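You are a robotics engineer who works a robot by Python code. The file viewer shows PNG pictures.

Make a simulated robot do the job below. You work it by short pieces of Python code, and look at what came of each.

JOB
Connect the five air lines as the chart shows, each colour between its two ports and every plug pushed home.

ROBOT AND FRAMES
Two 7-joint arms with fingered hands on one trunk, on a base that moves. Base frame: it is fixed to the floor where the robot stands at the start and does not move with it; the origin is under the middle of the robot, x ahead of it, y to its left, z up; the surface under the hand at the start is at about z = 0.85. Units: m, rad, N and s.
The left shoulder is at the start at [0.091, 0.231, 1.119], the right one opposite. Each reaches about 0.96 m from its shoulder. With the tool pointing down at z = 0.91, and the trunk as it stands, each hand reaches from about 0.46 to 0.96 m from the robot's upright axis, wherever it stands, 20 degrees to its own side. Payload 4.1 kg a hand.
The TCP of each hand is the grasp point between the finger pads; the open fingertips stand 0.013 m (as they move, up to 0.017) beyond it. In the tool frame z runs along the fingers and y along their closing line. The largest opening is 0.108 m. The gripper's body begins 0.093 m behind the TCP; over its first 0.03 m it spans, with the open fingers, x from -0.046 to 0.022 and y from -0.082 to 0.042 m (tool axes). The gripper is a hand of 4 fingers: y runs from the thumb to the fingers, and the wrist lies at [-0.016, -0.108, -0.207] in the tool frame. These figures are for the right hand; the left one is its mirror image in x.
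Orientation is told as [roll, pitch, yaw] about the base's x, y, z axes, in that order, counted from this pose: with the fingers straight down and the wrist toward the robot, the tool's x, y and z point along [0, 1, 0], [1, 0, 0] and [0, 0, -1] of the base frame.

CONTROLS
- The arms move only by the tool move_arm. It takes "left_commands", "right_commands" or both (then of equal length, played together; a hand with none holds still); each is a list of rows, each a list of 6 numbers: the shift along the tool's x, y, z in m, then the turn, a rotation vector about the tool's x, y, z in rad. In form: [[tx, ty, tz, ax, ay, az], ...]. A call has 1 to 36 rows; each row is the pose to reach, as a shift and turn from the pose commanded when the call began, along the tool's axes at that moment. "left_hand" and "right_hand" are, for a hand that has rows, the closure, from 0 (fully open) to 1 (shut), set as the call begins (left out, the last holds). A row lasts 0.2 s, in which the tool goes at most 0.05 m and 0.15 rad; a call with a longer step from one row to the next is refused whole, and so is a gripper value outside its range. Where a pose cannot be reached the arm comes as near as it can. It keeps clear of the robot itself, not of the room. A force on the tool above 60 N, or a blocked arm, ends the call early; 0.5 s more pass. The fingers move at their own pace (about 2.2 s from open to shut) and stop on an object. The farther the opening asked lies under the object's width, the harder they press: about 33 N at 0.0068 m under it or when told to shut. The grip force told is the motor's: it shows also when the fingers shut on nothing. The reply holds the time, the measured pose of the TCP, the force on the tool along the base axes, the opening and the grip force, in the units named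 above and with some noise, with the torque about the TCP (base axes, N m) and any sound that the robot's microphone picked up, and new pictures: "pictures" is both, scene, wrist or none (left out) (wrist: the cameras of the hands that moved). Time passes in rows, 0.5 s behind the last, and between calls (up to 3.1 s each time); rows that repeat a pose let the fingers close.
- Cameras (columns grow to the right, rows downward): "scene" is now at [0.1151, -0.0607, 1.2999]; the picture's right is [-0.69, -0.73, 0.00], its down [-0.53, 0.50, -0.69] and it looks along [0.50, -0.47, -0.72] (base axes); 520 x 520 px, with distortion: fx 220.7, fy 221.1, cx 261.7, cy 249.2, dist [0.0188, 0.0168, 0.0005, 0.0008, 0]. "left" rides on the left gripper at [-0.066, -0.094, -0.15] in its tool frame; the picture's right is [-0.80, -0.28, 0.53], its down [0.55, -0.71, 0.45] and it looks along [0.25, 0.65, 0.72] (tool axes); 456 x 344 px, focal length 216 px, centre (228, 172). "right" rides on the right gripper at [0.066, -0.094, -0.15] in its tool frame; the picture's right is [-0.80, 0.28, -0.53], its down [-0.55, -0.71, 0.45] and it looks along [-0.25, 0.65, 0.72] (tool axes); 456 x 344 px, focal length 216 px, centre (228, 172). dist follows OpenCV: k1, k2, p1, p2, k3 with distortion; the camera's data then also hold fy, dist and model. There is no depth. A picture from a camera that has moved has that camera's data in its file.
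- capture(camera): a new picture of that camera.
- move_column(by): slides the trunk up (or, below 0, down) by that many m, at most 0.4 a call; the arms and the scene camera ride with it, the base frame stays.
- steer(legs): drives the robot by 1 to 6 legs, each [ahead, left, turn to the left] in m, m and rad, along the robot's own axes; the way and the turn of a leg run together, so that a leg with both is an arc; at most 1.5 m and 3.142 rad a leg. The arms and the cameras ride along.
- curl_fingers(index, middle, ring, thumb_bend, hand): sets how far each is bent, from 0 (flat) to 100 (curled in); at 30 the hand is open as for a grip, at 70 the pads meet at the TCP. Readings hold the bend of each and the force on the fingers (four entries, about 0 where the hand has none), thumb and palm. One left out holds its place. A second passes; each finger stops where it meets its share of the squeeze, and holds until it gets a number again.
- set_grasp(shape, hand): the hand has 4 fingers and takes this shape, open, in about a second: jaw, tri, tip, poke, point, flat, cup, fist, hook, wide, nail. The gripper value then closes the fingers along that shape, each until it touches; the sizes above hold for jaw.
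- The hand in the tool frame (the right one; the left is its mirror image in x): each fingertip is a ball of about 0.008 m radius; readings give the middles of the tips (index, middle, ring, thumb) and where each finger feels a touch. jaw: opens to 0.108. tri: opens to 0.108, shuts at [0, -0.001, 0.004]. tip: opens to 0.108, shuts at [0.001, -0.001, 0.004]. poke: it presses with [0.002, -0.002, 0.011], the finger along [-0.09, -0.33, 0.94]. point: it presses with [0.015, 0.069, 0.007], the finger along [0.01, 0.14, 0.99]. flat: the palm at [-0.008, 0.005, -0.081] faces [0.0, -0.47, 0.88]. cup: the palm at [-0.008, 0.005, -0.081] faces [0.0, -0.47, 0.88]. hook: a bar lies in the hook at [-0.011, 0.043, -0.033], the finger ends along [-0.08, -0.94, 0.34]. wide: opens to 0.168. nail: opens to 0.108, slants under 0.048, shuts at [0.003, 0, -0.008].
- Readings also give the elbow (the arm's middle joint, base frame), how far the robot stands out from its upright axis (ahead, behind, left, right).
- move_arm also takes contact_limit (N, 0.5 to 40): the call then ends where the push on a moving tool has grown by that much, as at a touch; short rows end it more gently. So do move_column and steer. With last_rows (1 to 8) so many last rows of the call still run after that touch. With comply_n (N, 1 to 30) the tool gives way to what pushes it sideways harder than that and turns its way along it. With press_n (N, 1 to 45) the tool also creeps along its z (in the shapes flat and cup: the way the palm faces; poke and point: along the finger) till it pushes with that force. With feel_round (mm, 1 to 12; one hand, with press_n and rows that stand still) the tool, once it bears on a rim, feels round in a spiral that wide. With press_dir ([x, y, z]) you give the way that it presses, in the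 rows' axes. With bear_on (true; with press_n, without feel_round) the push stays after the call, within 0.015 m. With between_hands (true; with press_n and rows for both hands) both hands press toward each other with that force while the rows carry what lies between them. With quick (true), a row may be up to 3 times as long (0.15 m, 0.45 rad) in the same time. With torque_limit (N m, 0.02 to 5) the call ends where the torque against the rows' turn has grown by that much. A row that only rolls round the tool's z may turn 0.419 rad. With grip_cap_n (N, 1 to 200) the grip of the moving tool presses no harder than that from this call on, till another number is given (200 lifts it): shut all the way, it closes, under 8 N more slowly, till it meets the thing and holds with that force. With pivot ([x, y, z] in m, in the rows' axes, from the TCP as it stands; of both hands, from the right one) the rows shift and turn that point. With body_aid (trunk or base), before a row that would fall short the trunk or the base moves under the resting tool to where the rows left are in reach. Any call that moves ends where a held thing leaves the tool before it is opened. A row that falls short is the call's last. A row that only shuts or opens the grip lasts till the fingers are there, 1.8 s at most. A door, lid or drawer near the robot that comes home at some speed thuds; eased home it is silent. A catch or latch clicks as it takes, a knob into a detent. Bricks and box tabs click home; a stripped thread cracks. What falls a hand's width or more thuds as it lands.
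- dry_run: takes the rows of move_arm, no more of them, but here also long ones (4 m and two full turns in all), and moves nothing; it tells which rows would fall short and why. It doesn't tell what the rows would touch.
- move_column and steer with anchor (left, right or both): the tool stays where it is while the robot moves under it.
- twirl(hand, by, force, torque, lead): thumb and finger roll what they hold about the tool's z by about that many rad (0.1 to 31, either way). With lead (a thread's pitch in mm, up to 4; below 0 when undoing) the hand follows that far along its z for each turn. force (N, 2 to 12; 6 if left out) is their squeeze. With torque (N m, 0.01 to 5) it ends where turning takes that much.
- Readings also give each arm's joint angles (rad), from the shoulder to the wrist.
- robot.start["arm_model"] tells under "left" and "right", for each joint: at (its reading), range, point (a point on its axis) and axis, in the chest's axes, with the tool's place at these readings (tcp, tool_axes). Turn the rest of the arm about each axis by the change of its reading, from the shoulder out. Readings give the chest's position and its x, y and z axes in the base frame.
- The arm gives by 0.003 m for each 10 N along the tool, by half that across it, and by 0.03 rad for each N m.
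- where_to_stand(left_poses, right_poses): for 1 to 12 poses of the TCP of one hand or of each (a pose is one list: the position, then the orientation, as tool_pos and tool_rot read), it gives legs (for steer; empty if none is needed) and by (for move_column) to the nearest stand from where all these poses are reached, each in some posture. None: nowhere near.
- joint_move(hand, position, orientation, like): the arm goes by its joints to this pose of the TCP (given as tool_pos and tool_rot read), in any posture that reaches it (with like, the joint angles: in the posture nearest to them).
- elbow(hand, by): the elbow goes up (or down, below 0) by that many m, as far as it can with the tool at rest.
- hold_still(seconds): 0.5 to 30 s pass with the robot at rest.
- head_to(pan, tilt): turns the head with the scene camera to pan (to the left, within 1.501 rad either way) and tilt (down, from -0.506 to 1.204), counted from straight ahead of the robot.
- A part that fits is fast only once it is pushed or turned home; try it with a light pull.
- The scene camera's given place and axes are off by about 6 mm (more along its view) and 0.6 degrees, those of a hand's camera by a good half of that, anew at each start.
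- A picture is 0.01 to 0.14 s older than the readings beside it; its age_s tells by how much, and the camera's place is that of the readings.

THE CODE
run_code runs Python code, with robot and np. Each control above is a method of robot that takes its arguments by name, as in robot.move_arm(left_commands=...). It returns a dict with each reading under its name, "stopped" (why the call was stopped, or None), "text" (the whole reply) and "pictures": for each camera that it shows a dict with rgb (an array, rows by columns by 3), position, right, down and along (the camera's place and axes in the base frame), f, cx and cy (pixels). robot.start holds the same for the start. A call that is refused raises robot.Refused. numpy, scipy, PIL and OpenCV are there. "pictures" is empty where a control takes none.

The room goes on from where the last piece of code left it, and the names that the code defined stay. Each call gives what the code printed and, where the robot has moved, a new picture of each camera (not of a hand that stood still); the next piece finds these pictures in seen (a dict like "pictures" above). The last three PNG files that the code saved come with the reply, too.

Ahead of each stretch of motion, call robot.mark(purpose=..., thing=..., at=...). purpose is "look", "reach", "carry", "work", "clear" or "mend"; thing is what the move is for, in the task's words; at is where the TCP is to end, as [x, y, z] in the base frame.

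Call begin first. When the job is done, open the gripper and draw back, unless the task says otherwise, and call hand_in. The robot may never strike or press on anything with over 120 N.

Request:
begin()

```text
The code runs in /workdir/runs/start0.
t: 0.0
left_tool_pos: [0.5617, -0.0056, 1.2194]
left_tool_rot: [0.0, 0.0, -0.002]
left_wrist_force: [-0.1, -0.1, 0.1]
left_wrist_torque: [0.0, 0.0, -0.04]
left_width: 0.1078
left_grip_force: 0.0
left_shape: jaw
left_bend: [30.0, 30.0, 30.0, 30.0]
left_finger forces: [0.1, 0.1, 0.0, 0.0, 0.0, 0.0]
left_fingertips: [[-0.0091, 0.0613, 0.0037], [0.01, 0.0617, 0.0038], [0.0277, 0.0618, -0.0002], [0.0067, -0.0603, 0.0022]]
left_joint angles: [1.801, 0.658, -0.803, 1.909, 1.379, -2.012, 1.518]
left_elbow: [0.4458, 0.3063, 1.2522]
right_tool_pos: [0.3779, -0.5581, 1.1293]
right_tool_rot: [0.001, 0.001, -0.001]
right_wrist_force: [0.6, 0.0, 0.0]
right_wrist_torque: [0.02, 0.0, 0.01]
right_width: 0.1077
right_grip_force: 0.1
right_shape: jaw
right_bend: [30.0, 30.0, 30.0, 30.0]
right_finger forces: [0.1, 0.0, 0.0, 0.1, 0.0, 0.1]
right_fingertips: [[0.0088, 0.0607, 0.0045], [-0.0092, 0.0619, 0.0045], [-0.0281, 0.0615, -0.0001], [-0.0069, -0.061, 0.0016]]
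right_joint angles: [-0.293, 1.47, 1.15, 2.14, 1.693, -1.761, 0.438]
right_elbow: [0.0384, -0.6213, 1.0853]
trunk travel left (down, up): [-0.6, 0.34]
robot x, y, heading: [-0.0019, -0.0003, -0.002]
stands out: [0.644, 0.289, 0.376, 0.693]
chest position: [0.0025, -0.002, 1.0922]
chest axes: [[1.0, 0.0, -0.0029], [0.0, 1.0, 0.0021], [0.0029, -0.0021, 1.0]]
head pan, tilt: [-0.757, 0.808]
at 0 s; pictures: scene, right, left
```

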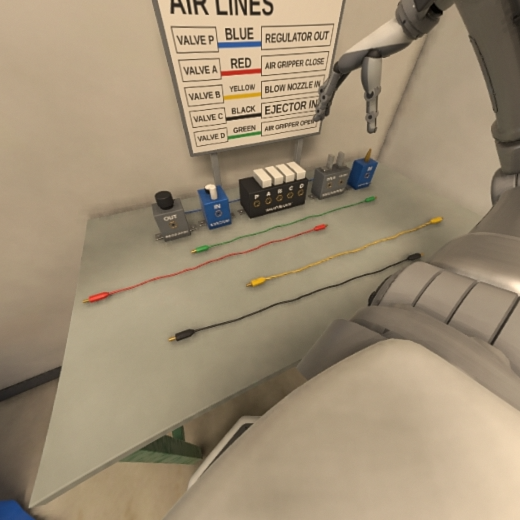

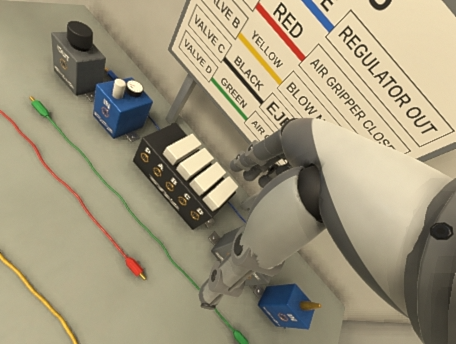

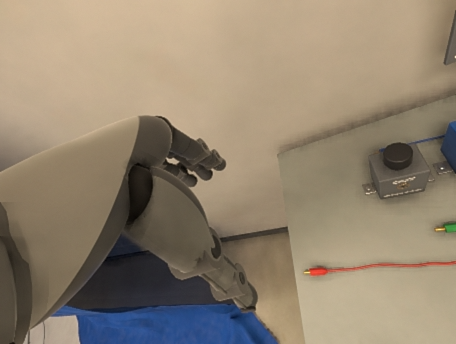

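```python
import cv2, json, os
from PIL import Image
S=robot.start
print(S.keys())
for k,p in S['pictures'].items():
    print(k,{kk:(vv if kk!='rgb' else vv.shape) for kk,vv in p.items()})
print(S['arm_model'])
def big(p,name,box=None,s=3):
    im=p['rgb'] if isinstance(p,dict) else p
    if box: im=im[box[1]:box[3],box[0]:box[2]]
    im=cv2.resize(np.ascontiguousarray(im),None,fx=s,fy=s,interpolation=cv2.INTER_CUBIC)
    Image.fromarray(im).save(name)
big(S['pictures']['scene'],'a.png',(60,0,460,360),3)
big(S['pictures']['right'],'b.png',None,3)
big(S['pictures']['left'],'c.png',None,3)
print(os.listdir('.'))
```

```text
dict_keys(['stopped', 'text', 't', 'left_tool_pos', 'left_tool_rot', 'left_wrist_force', 'left_wrist_torque', 'left_width', 'left_grip_force', 'left_shape', 'left_bend', 'left_finger forces', 'left_fingertips', 'left_joint angles', 'left_elbow', 'right_tool_pos', 'right_tool_rot', 'right_wrist_force', 'right_wrist_torque', 'right_width', 'right_grip_force', 'right_shape', 'right_bend', 'right_finger forces', 'right_fingertips', 'right_joint angles', 'right_elbow', 'trunk travel left (down, up)', 'robot x, y, heading', 'stands out', 'chest position', 'chest axes', 'head pan, tilt', 'pictures', 'arm_model'])
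scene {'position': array([ 0.1151, -0.0607,  1.2999]), 'right': array([-6.869e-01, -7.267e-01,  5.000e-04]), 'down': array([-0.5271,  0.4977, -0.6888]), 'along': array([ 0.5003, -0.4734, -0.7249]), 'f': 220.7, 'cx': 261.7, 'cy': 249.2, 'fy': 221.1, 'dist': array([0.0188, 0.0168, 0.0005, 0.0008, 0.    ]), 'model': 'radial', 'age_s': 0.042, 'rgb': (520, 520, 3)}
right {'position': array([ 0.2841, -0.4943,  1.2807]), 'right': array([ 0.2838, -0.7985,  0.5308]), 'down': array([-0.7061, -0.5485, -0.4477]), 'along': array([ 0.6486, -0.2477, -0.7196]), 'f': 215.5, 'cx': 228.0, 'cy': 172.0, 'age_s': 0.046, 'rgb': (344, 456, 3)}
left {'position': array([ 0.4689, -0.0715,  1.3695]), 'right': array([-0.2815, -0.7979, -0.533 ]), 'down': array([-0.7065,  0.5483, -0.4475]), 'along': array([ 0.6493,  0.2506, -0.7181]), 'f': 215.5, 'cx': 228.0, 'cy': 172.0, 'age_s': 0.042, 'rgb': (344, 456, 3)}
{'left': {'at': [1.80118, 0.65764, -0.80355, 1.90869, 1.37846, -2.01306, 1.51879], 'range': [[-1.15192, 2.96706], [-0.40143, 2.56563], [-2.56563, 2.56563], [0.03491, 2.51327], [-2.86234, 2.86234], [-2.00713, 2.00713], [-3.00197, 3.00197]], 'point': [[0.0669, 0.1679, 0.0001], [0.088, 0.2337, 0.0256], [0.1926, 0.2649, 0.0612], [0.4395, 0.3106, 0.1601], [0.4441, 0.2145, 0.2139], [0.4461, 0.0157, 0.3369], [0.4795, 0.0156, 0.2931]], 'axis': [[0.0008, -0.9559, -0.2935], [-0.231, -0.2858, 0.93], [-0.9111, -0.2718, -0.3099], [0.4033, -0.4321, -0.8066], [0.2215, 0.9014, -0.3721], [-0.7944, -0.0545, -0.6049], [-0.6059, 0.0025, 0.7955]], 'slides': [False, False, False, False, False, False, False], 'tcp': [0.5554, -0.0012, 0.1305], 'tool_axes': [[-0.0004, 1.0, -0.0035], [1.0, 0.0005, 0.0051], [0.0051, -0.0035, -1.0]]}, 'right': {'at': [-0.29304, 1.46939, 1.14982, 2.13995, 1.69384, -1.76156, 0.43825], 'range':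 [[-1.15192, 2.96706], [-0.40143, 2.56563], [-2.56563, 2.56563], [0.03491, 2.51327], [-2.86234, 2.86234], [-2.00713, 2.00713], [-3.00197, 3.00197]], 'point': [[0.0669, -0.1634, 0.0008], [0.0606, -0.2367, 0.0019], [0.0476, -0.3504, -0.0077], [0.0374, -0.6201, -0.0061], [0.1077, -0.6045, 0.0773], [0.2628, -0.5694, 0.2487], [0.2961, -0.5696, 0.2049]], 'axis': [[-0.0009, -0.9547, 0.2975], [-0.9581, 0.086, 0.2731], [-0.1126, -0.9901, -0.0836], [-0.767, 0.0332, 0.6408], [0.5928, 0.4188, 0.6879], [0.3378, -0.9047, 0.2597], [0.6054, -0.0024, -0.7959]], 'slides': [False, False, False, False, False, False, False], 'tcp': [0.372, -0.5539, 0.0422], 'tool_axes': [[-0.0001, 1.0, -0.0031], [1.0, 0.0001, 0.0045], [0.0045, -0.0031, -1.0]]}}
['now.json', '.link', '.new', 'a.png', '.mark', 'c.png', '.shown', 'printed.txt', 'pics', 'b.png']
at 0 s; pictures: a.png, b.png, c.png
```

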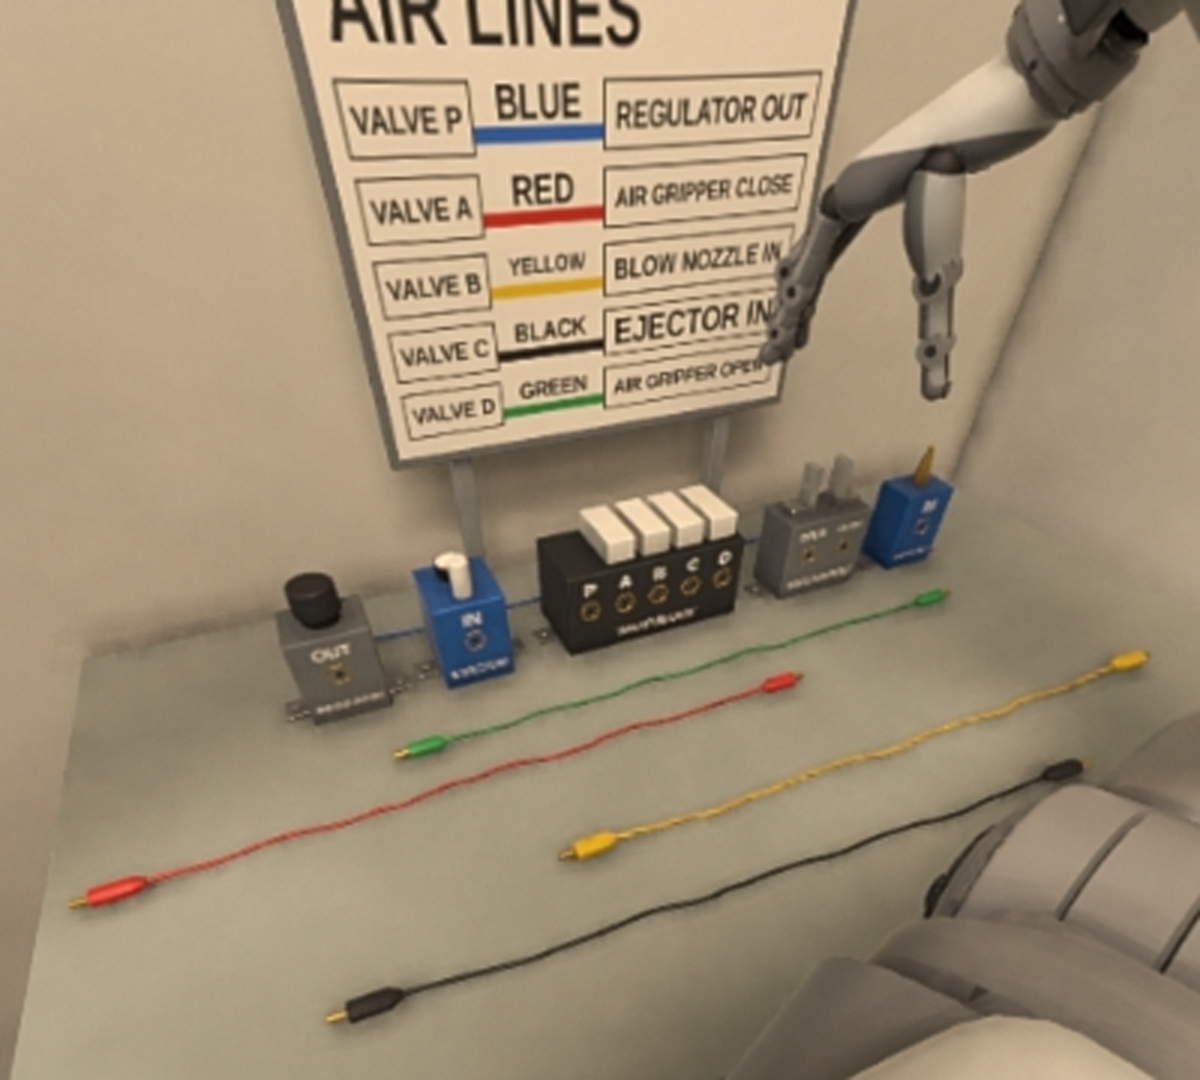

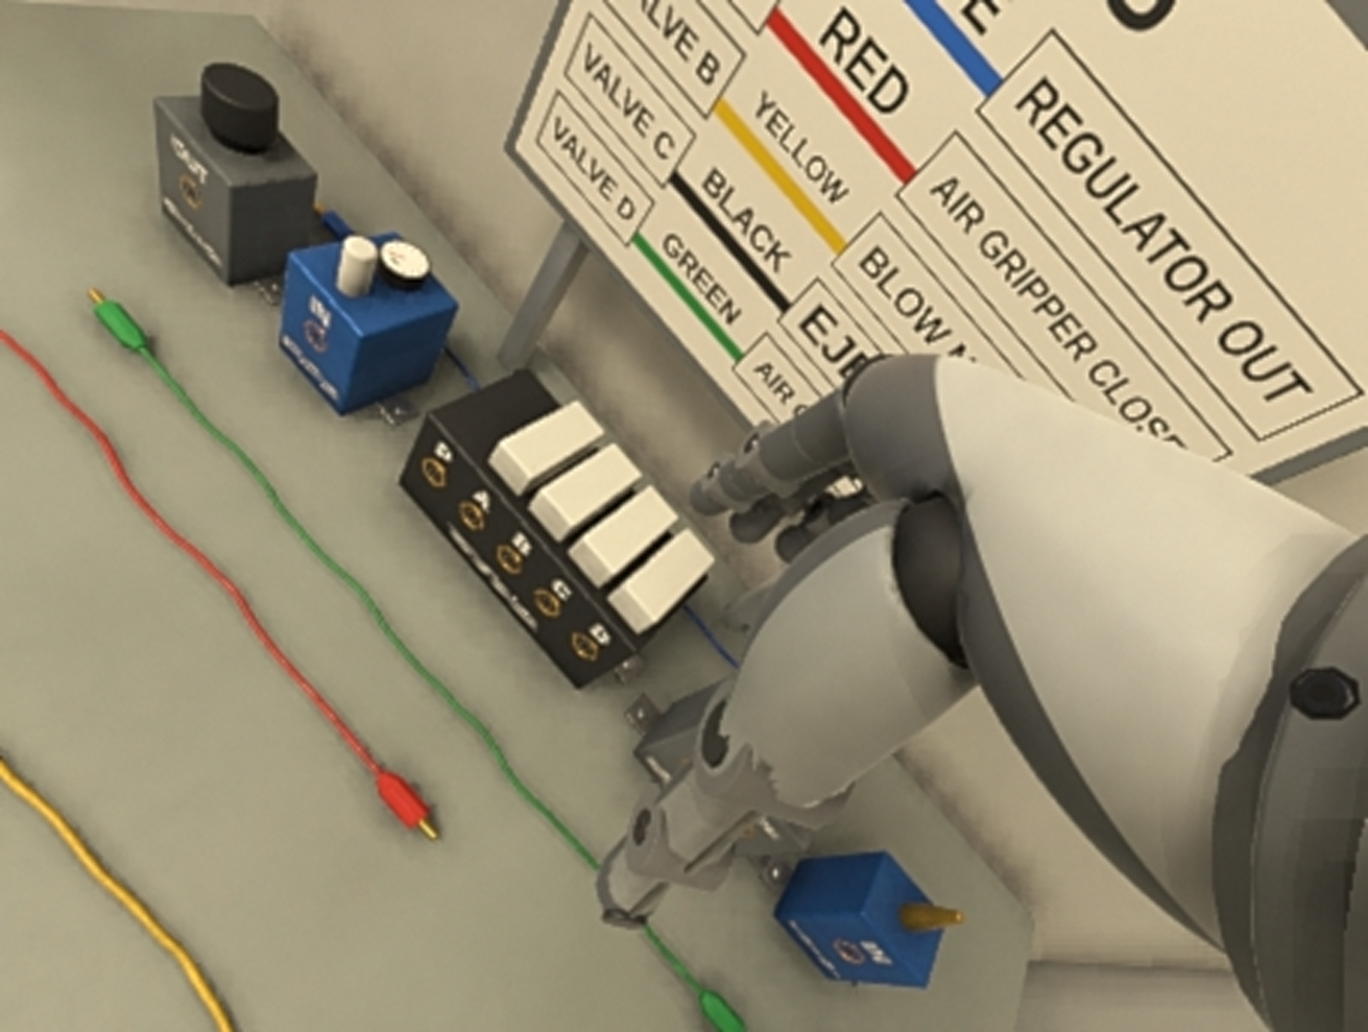

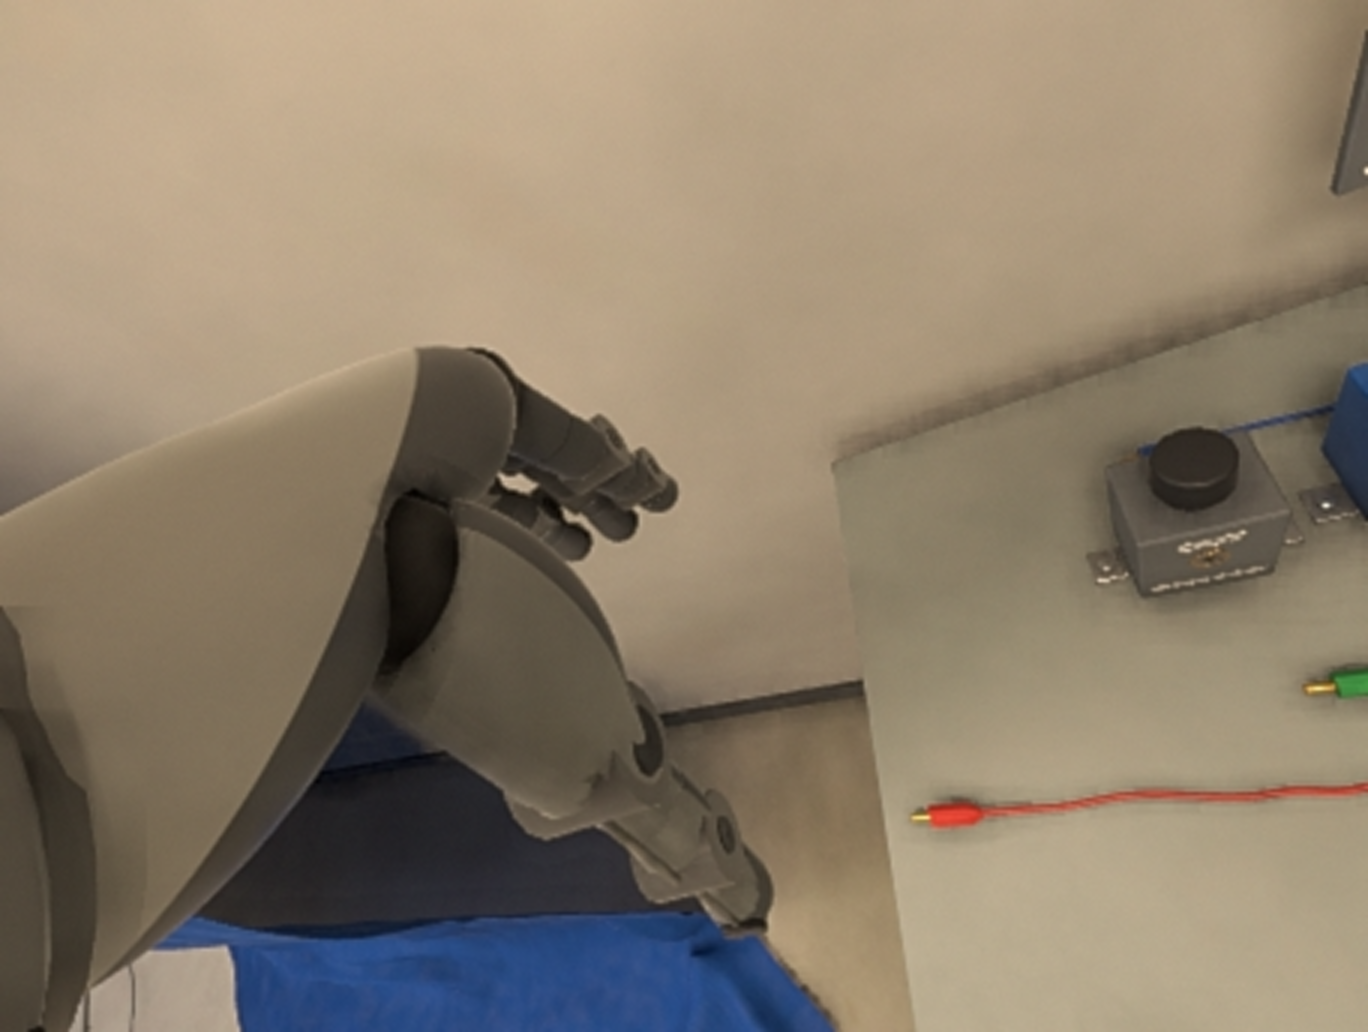

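```python
from scipy.spatial.transform import Rotation as Rot
def ray(p,u,v):
    if 'dist' in p and p['dist'] is not None:
        K=np.array([[p['f'],0,p['cx']],[0,p.get('fy',p['f']),p['cy']],[0,0,1.]])
        x,y=cv2.undistortPoints(np.array([[[u,v]]],float),K,np.array(p['dist'],float))[0,0]
    else:
        x,y=(u-p['cx'])/p['f'],(v-p['cy'])/p['f']
    d=x*np.array(p['right'])+y*np.array(p['down'])+np.array(p['along'])
    return np.array(p['position'],float),d/np.linalg.norm(d)
def onz(p,u,v,z=0.85):
    o,d=ray(p,u,v); return o+d*(z-o[2])/d[2]
def proj(p,X):
    X=np.atleast_2d(np.array(X,float))-p['position']
    c=np.stack([X@p['right'],X@p['down'],X@p['along']],-1)
    x,y=c[:,0]/c[:,2],c[:,1]/c[:,2]
    if 'dist' in p and p['dist'] is not None:
        k1,k2,p1,p2,k3=p['dist']; r2=x*x+y*y; f=1+k1*r2+k2*r2*r2+k3*r2**3
        x,y=x*f+2*p1*x*y+p2*(r2+2*x*x), y*f+p1*(r2+2*y*y)+2*p2*x*y
    return np.stack([x*p['f']+p['cx'],y*p.get('fy',p['f'])+p['cy']],-1)
def tri(obs):
    A=np.zeros((3,3));b=np.zeros(3);R=[]
    for p,u,v in obs:
        o,d=ray(p,u,v);M=np.eye(3)-np.outer(d,d);A+=M;b+=M@o;R.append((o,M))
    X=np.linalg.solve(A,b)
    return X,[round(float(np.linalg.norm(M@(X-o)))*1000,1) for o,M in R]
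def ortho(p,xr,yr,z=0.85,res=0.001):
    xs=np.arange(xr[1],xr[0],-res);ys=np.arange(yr[1],yr[0],-res)
    XX,YY=np.meshgrid(xs,ys,indexing='ij')
    P=np.stack([XX.ravel(),YY.ravel(),np.full(XX.size,z)],-1)
    uv=proj(p,P).astype(np.float32)
    behind=((P-p['position'])@p['along'])<0.01
    uv[behind]=-100
    return cv2.remap(p['rgb'],uv[:,0].reshape(XX.shape),uv[:,1].reshape(XX.shape),cv2.INTER_CUBIC)
def grid(im,xr,yr,res=0.001,step=0.1):
    im=im.copy()
    for x in np.arange(np.ceil(xr[0]/step)*step,xr[1],step):
        r=int(round((xr[1]-x)/res)); cv2.line(im,(0,r),(15,r),(255,0,0),1); cv2.putText(im,'%.2f'%x,(16,r+4),0,0.4,(255,0,0),1)
        for y in np.arange(np.ceil(yr[0]/step)*step,yr[1],step):
            c=int(round((yr[1]-y)/res)); cv2.drawMarker(im,(c,r),(255,0,255),0,7,1)
    for y in np.arange(np.ceil(yr[0]/step)*step,yr[1],step):
        c=int(round((yr[1]-y)/res)); cv2.putText(im,'%.2f'%y,(c-18,12),0,0.4,(255,0,0),1)
    return im
P0=S['pictures']
xr=(0.1,0.9);yr=(-1.1,0.1)
for k,n in (('scene','a'),('right','b'),('left','c')):
    Image.fromarray(grid(ortho(P0[k],xr,yr),xr,yr)).save(n+'.png')
sc,rc,lc=P0['scene'],P0['right'],P0['left']
def a(u,v): return (sc,60+(u+.5)/3-.5,(v+.5)/3-.5)
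def b(u,v): return (rc,(u+.5)/3-.5,(v+.5)/3-.5)
def c(u,v): return (lc,(u+.5)/3-.5,(v+.5)/3-.5)
print('OUT',tri([a(339,673),b(190,190),c(1210,556)]))
print('EJ',tri([a(474,639),b(316,336)]))
for n,A,B in (('P',(590,609),(434,471)),('A',(625,601),(471,515)),('B',(658,593),(510,558)),('C',(690,585),(547,602)),('D',(722,577),(585,645)),('NOZ',(921,526),(848,952)),('gtip',(395,756),(91,291)),('rtip',(802,677),(436,836))):
    print(n,tri([a(*A),b(*B)]))
print('red left tip',tri([a(70,904),c(912,817)]))
print('green left tip',tri([a(395,756),c(1305,688),b(91,291)]))
```

```text
OUT (array([ 0.62468624, -0.21430099,  0.89747626]), [10.1, 5.8, 5.3])
EJ (array([ 0.58887551, -0.33388539,  0.89169124]), [6.7, 6.7])
P (array([ 0.54334863, -0.44868044,  0.89701082]), [5.8, 5.8])
A (array([ 0.52845525, -0.48473778,  0.89793177]), [5.3, 5.3])
B (array([ 0.51572567, -0.52139589,  0.89776888]), [4.8, 4.8])
C (array([ 0.50155676, -0.55698398,  0.8986558 ]), [4.9, 4.9])
D (array([ 0.48733906, -0.59272641,  0.90018401]), [4.3, 4.3])
NOZ (array([ 0.38923818, -0.83439515,  0.91036227]), [3.2, 3.2])
gtip (array([ 0.55383688, -0.20863414,  0.8427123 ]), [4.7, 4.7])
rtip (array([ 0.35759659, -0.57268017,  0.85117221]), [2.0, 2.0])
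red left tip (array([0.56975843, 0.0386216 , 0.86471104]), [8.0, 8.0])
green left tip (array([ 0.54678575, -0.2113067 ,  0.84955548]), [7.8, 4.6, 4.2])
at 0 s; pictures: a.png, b.png, c.png
```

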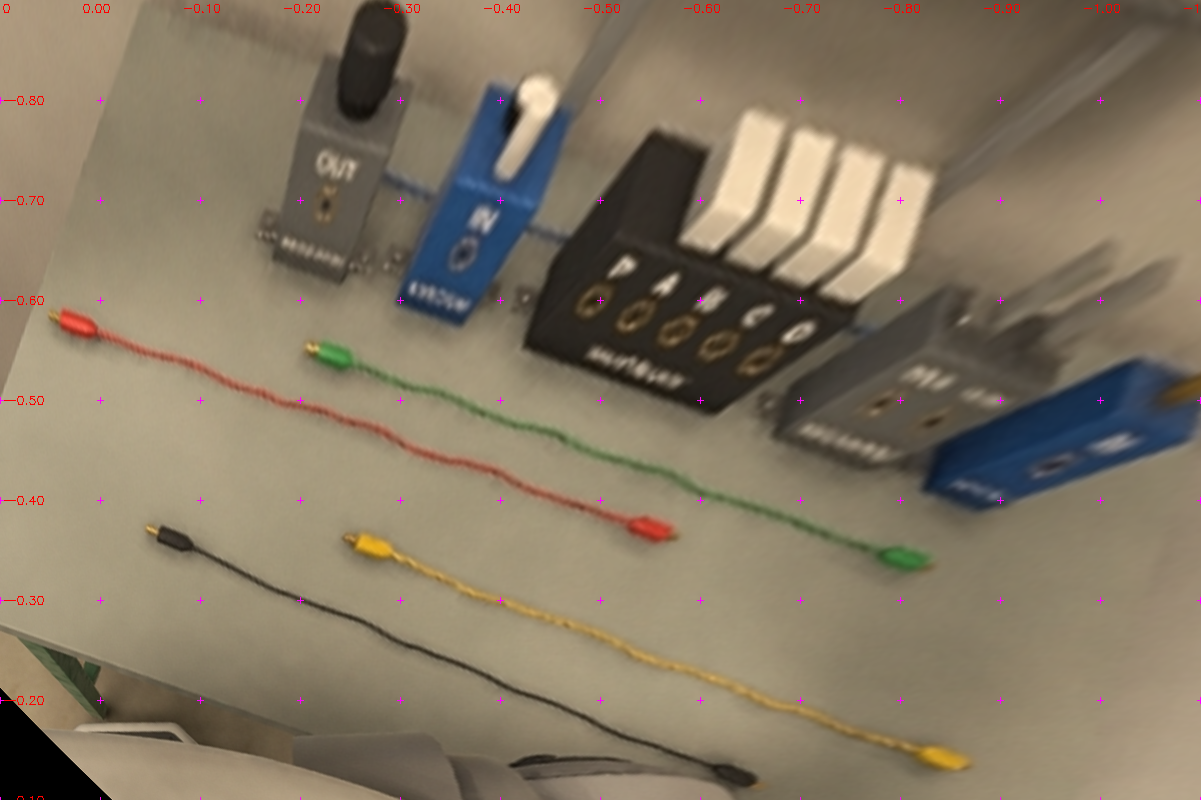

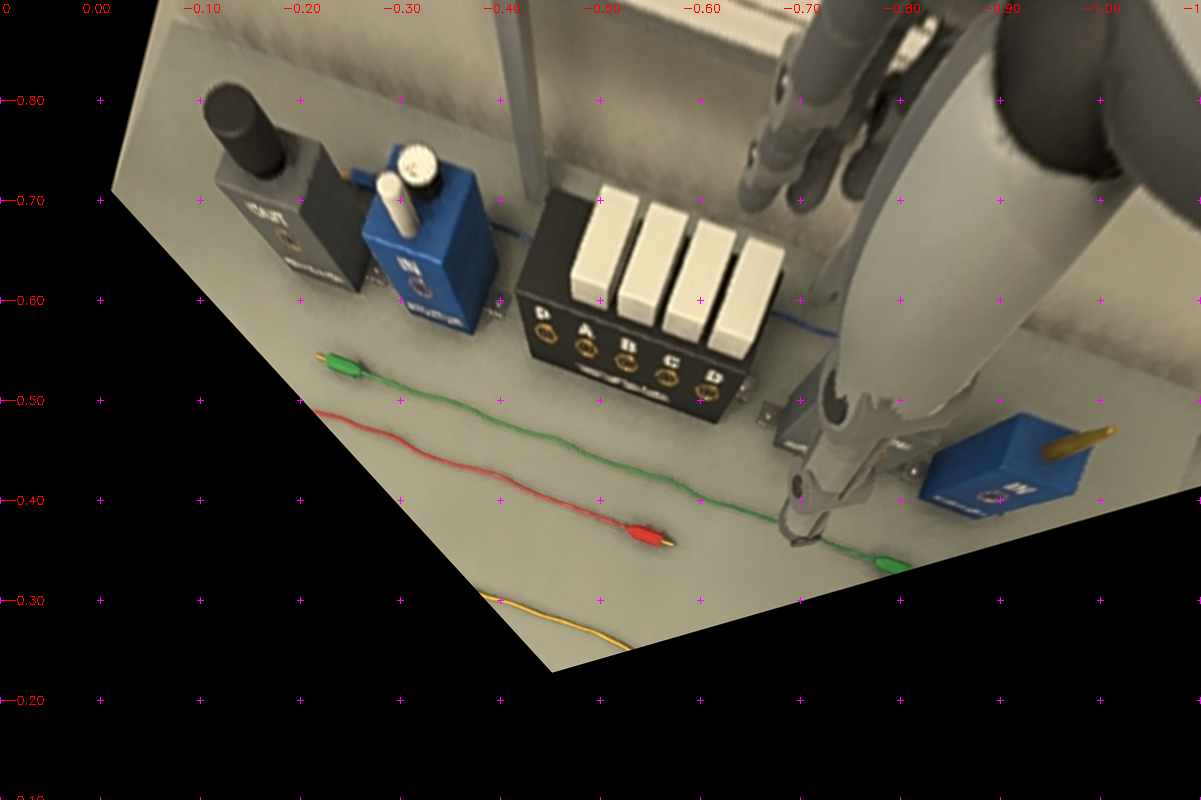

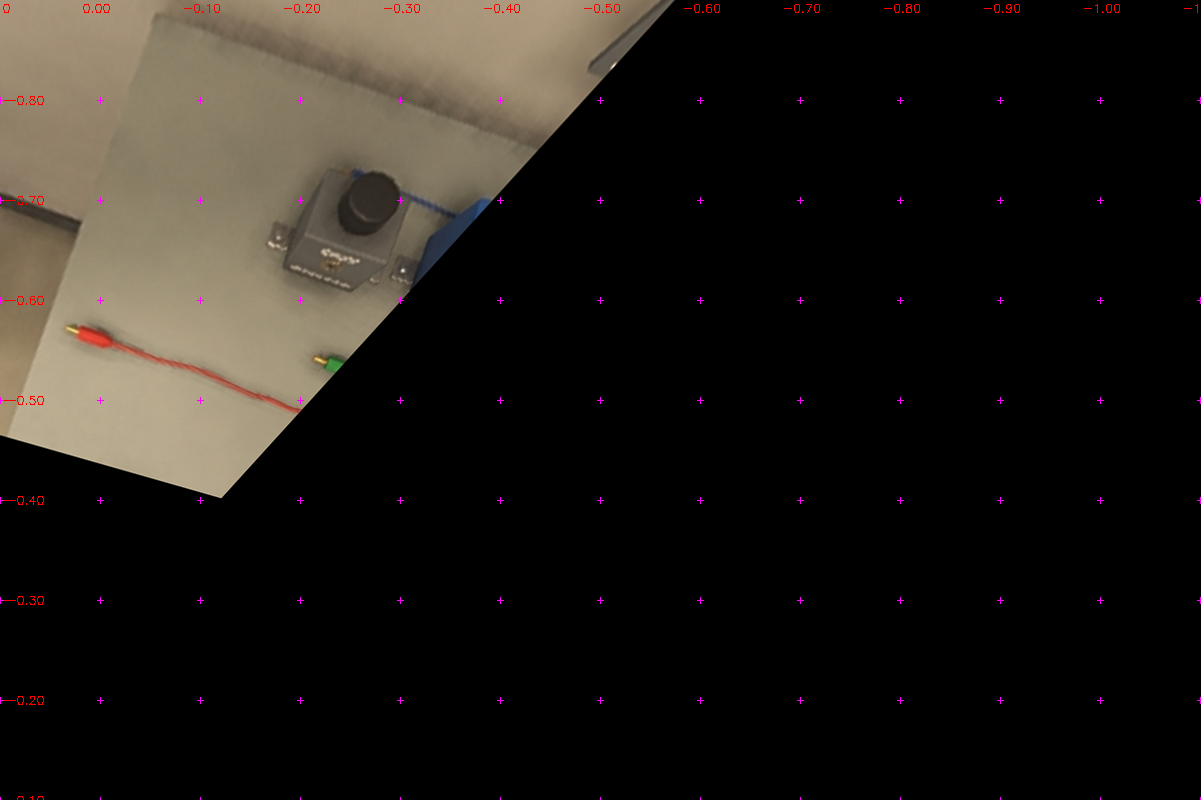

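```python
TH=np.radians(-20.8)
def setTH(t):
    global TH,U,V,Z,RB
    TH=t;U=np.array([np.cos(t),np.sin(t),0]);V=np.array([-np.sin(t),np.cos(t),0]);Z=np.array([0,0,1.]);RB=np.stack([U,V,Z],1)
setTH(TH)
np.set_printoptions(precision=4,suppress=True,linewidth=160)
def B(X): return np.array(X)@RB
def W(b_): return np.array(b_,float)@RB.T
def onu(p,u,v,uu):
    o,d=ray(p,u,v); return o+d*(uu-o@U)/(d@U)
print('skirt left top',B(onz(*c(860,683),0.07)),B(onz(*c(670,716),0.07)),'bottom',B(onz(*c(860,696),0.0)))
print('table BL',B(onz(*c(835,462))),B(onz(*a(83,657))),B(onz(*b(255,15))))
print('table BR',B(onz(*b(1032,925))),B(onz(*b(1020,1030))), B(onz(*a(1080,540))))
print('table FL',B(onz(sc,28,510)),B(onz(sc,300,360)))
print('skirt right',B(onz(*b(1035,960),0.07)),B(onz(*b(1225,968),0.07)))
print('room corner',B(onu(*a(950,480),0.86)),B(onu(*a(1100,100),0.86)))
print('chart BL',[ (B(x),e) for x,e in [tri([a(393,468),b(506,150),c(1335,192)])]])
print('chart BR',B(onu(*a(781,402),0.81)))
print('post',B(onz(*b(510,362))))
print('blue',B(onz(*b(318,207),0.858)),B(onz(*b(330,218),0.858)),B(onz(*b(460,365),0.853)),B(onz(*b(715,640),0.853)),B(onz(*c(1145,450),0.858)),B(onz(*c(1300,413),0.853)))
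for n,o in (('reg top FR',[a(371,630),b(231,183),c(1290,512)]),('reg top BR',[a(359,595),b(316,175)]),('reg top FL',[a(285,647),b(155,98),c(1133,541)]),('knob',[a(310,585),b(240,84),c(1194,453)]),('ej top FR',[a(505,596),b(352,333)]),('sil',[a(458,561),b(360,246)]),('coilA FL',[a(606,541),b(491,448)]),('noz tip',[a(931,448),b(962,915)])):
    X,e=tri(o);print(n,B(X),e)
big(sc,'a.png',(130,140,400,260),5)
big(rc,'b.png',(30,0,250,240),5)
big(sc,'c.png',None,2)
```

```text
skirt left top [0.8678 0.5027 0.07  ] [0.8555 0.9702 0.07  ] bottom [0.8618 0.5278 0.    ]
table BL [0.8486 0.2589 0.85  ] [0.8597 0.2798 0.85  ] [0.8513 0.2454 0.85  ]
table BR [ 0.8586 -0.8594  0.85  ] [ 0.7693 -0.8683  0.85  ] [ 0.6331 -0.8952  0.85  ]
table FL [0.2192 0.2662 0.85  ] [ 0.2289 -0.1362  0.85  ]
skirt right [ 1.543 -1.793  0.07 ] [ 2.1446 -2.5688  0.07  ]
room corner [ 0.86   -0.8948  0.836 ] [ 0.86   -0.8864  1.2356]
chart BL [(array([ 0.8074, -0.0797,  1.0084]), [10.3, 7.0, 4.1])]
chart BR [ 0.81   -0.518   1.0162]
post [ 0.8156 -0.158   0.85  ]
blue [0.7587 0.0223 0.858 ] [0.7608 0.0102 0.858 ] [ 0.769  -0.1455  0.853 ] [ 0.7872 -0.4579  0.853 ] [0.766  0.0198 0.858 ] [ 0.766  -0.0714  0.853 ]
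reg top FR [ 0.6621 -0.0151  0.935 ] [7.9, 4.6, 4.7]
reg top BR [ 0.7282 -0.0092  0.9298] [6.4, 6.4]
reg top FL [0.6635 0.0583 0.9339] [8.7, 6.0, 3.5]
knob [0.6904 0.0215 0.973 ] [9.2, 5.5, 4.8]
ej top FR [ 0.6629 -0.1379  0.9371] [6.0, 6.0]
sil [ 0.6876 -0.1032  0.9682] [6.1, 6.1]
coilA FL [ 0.6719 -0.2494  0.9635] [9.7, 9.7]
noz tip [ 0.6871 -0.643   0.9893] [2.8, 2.8]
at 0 s; pictures: a.png, b.png, c.png
```

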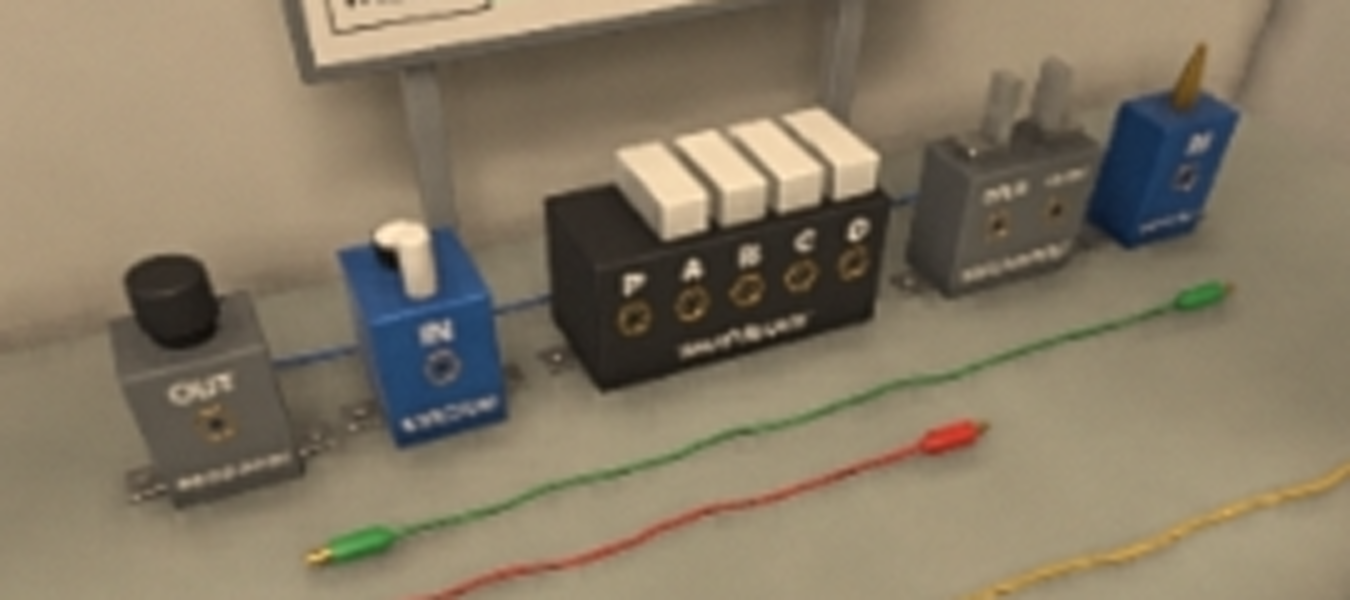

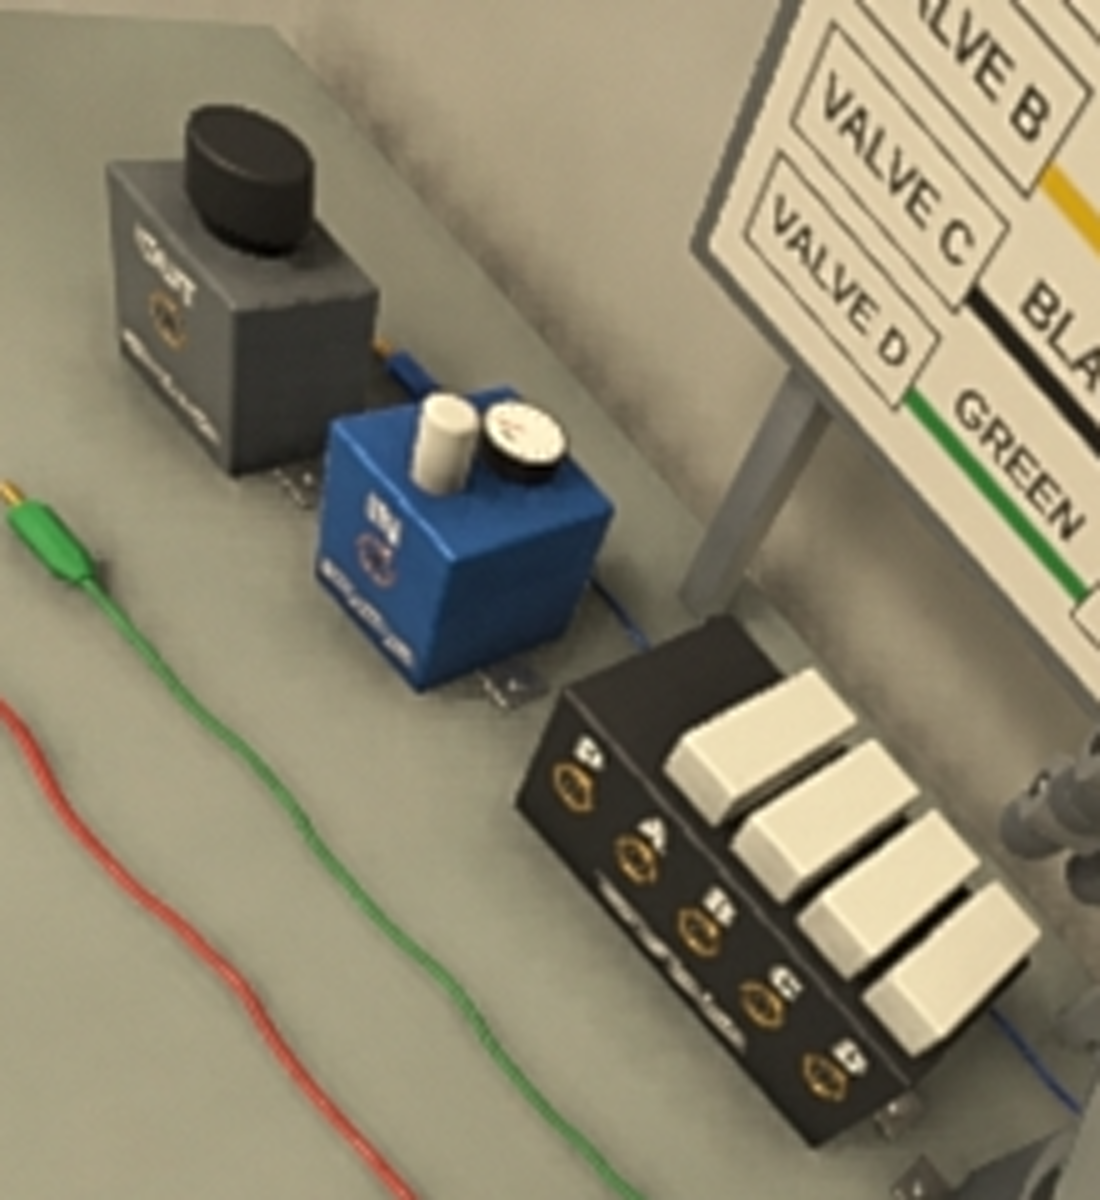

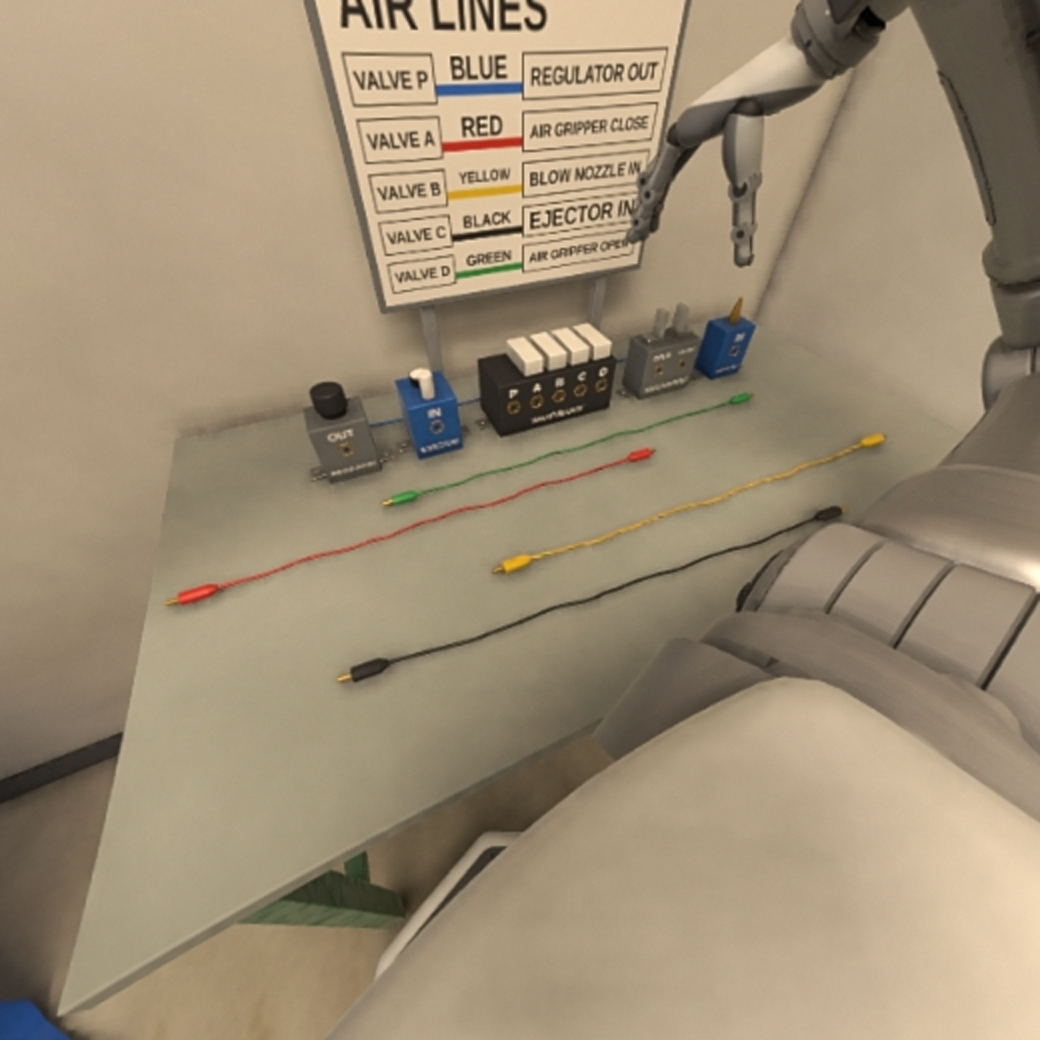

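```python
R0=np.array([[0,1,0],[1,0,0],[0,0,-1.]]).T
def rpy2R(r): return Rot.from_euler('xyz',r).as_matrix()@R0
def R2rpy(R): return Rot.from_matrix(R@R0.T).as_euler('xyz')
def pose(r,h): return np.array(r[h+'_tool_pos']),rpy2R(r[h+'_tool_rot'])
def avgcap(cam,n=6):
    ps=[robot.capture(camera=cam) for i in range(n)]
    pl=[q['pictures'][cam] for q in ps]
    p=dict(pl[-1]);p['rgb']=np.clip(np.mean([q['rgb'].astype(float) for q in pl],0)+.5,0,255).astype(np.uint8)
    return p,ps
p,ps=avgcap('scene',3)
print(ps[-1]['text'][:600]); print([q['t'] for q in ps if 't' in q]); print([q['pictures']['scene']['position'] for q in ps])
def planeview(p,O,e1,e2,r1,r2,res=0.0003,step=0.02):
    a1=np.arange(r1[0],r1[1],res);a2=np.arange(r2[0],r2[1],res)
    A2,A1=np.meshgrid(a2,a1,indexing='ij')
    P=O+A1.reshape(-1,1)*e1+A2.reshape(-1,1)*e2
    uv=proj(p,P).astype(np.float32)
    im=cv2.remap(p['rgb'],uv[:,0].reshape(A1.shape),uv[:,1].reshape(A1.shape),cv2.INTER_CUBIC)
    if step:
        for x in np.arange(np.ceil(r1[0]/step)*step,r1[1],step):
            cc=int(round((x-r1[0])/res));cv2.putText(im,'%.0f'%(x*1000),(cc-12,12),0,0.4,(255,0,0),1)
            for y in np.arange(np.ceil(r2[0]/step)*step,r2[1],step):
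                rr=int(round((y-r2[0])/res));cv2.drawMarker(im,(cc,rr),(255,0,255),0,5,1)
        for y in np.arange(np.ceil(r2[0]/step)*step,r2[1],step):
            rr=int(round((y-r2[0])/res));cv2.putText(im,'%.0f'%(y*1000),(0,rr+4),0,0.4,(255,0,0),1)
    return im
pR,RR=pose(S,'right')
Image.fromarray(planeview(p,pR,RR[:,1],RR[:,2],(-0.2,0.12),(-0.27,0.04))).save('a.png')

AM=S['arm_model']
def fk(h,q):
    m=AM[h];R=np.eye(3);t=np.zeros(3);pts=[];axs=[]
    for i in range(7):
        a_=np.array(m['axis'][i]);p_=np.array(m['point'][i])
        pts.append(R@p_+t);axs.append(R@a_)
        Ri=Rot.from_rotvec(a_/np.linalg.norm(a_)*(q[i]-m['at'][i])).as_matrix()
        t=R@(p_-Ri@p_)+t;R=R@Ri
    return R@np.array(m['tcp'])+t,R@np.array(m['tool_axes']).T,np.array(pts),np.array(axs)
for h in('left','right'):
    t,R,pts,ax=fk(h,S[h+'_joint angles']);C=np.array(S['chest axes']).T
    print(h,C@t+S['chest position'],S[h+'_tool_pos']);print((pts-t)@R);print(np.linalg.norm(pts[3]-pts[1]),np.linalg.norm(pts[5]-pts[3]))
```

```text
taken
[]
[array([ 0.1151, -0.0607,  1.2999]), array([ 0.1151, -0.0607,  1.2999]), array([ 0.1151, -0.0607,  1.2999])]
left [ 0.5582 -0.0036  1.2212] [0.5617, -0.0056, 1.2194]
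[[ 0.1692 -0.4892  0.1274]
 [ 0.2349 -0.468   0.1017]
 [ 0.2661 -0.3633  0.0665]
 [ 0.3118 -0.116  -0.0314]
 [ 0.2155 -0.111  -0.0848]
 [ 0.0162 -0.1082 -0.207 ]
 [ 0.0163 -0.0751 -0.163 ]]
0.3841303301461612 0.34390148922872726
right [ 0.3748 -0.556   1.1325] [0.3779, -0.5581, 1.1293]
[[ 0.3907 -0.3055  0.0384]
 [ 0.3174 -0.3118  0.0376]
 [ 0.2038 -0.3248  0.0475]
 [-0.0659 -0.335   0.0469]
 [-0.0506 -0.2642 -0.0362]
 [-0.0161 -0.1083 -0.2069]
 [-0.0162 -0.0752 -0.163 ]]
0.3841845918374525 0.34394638369087255
at 0 s; pictures: a.png
```

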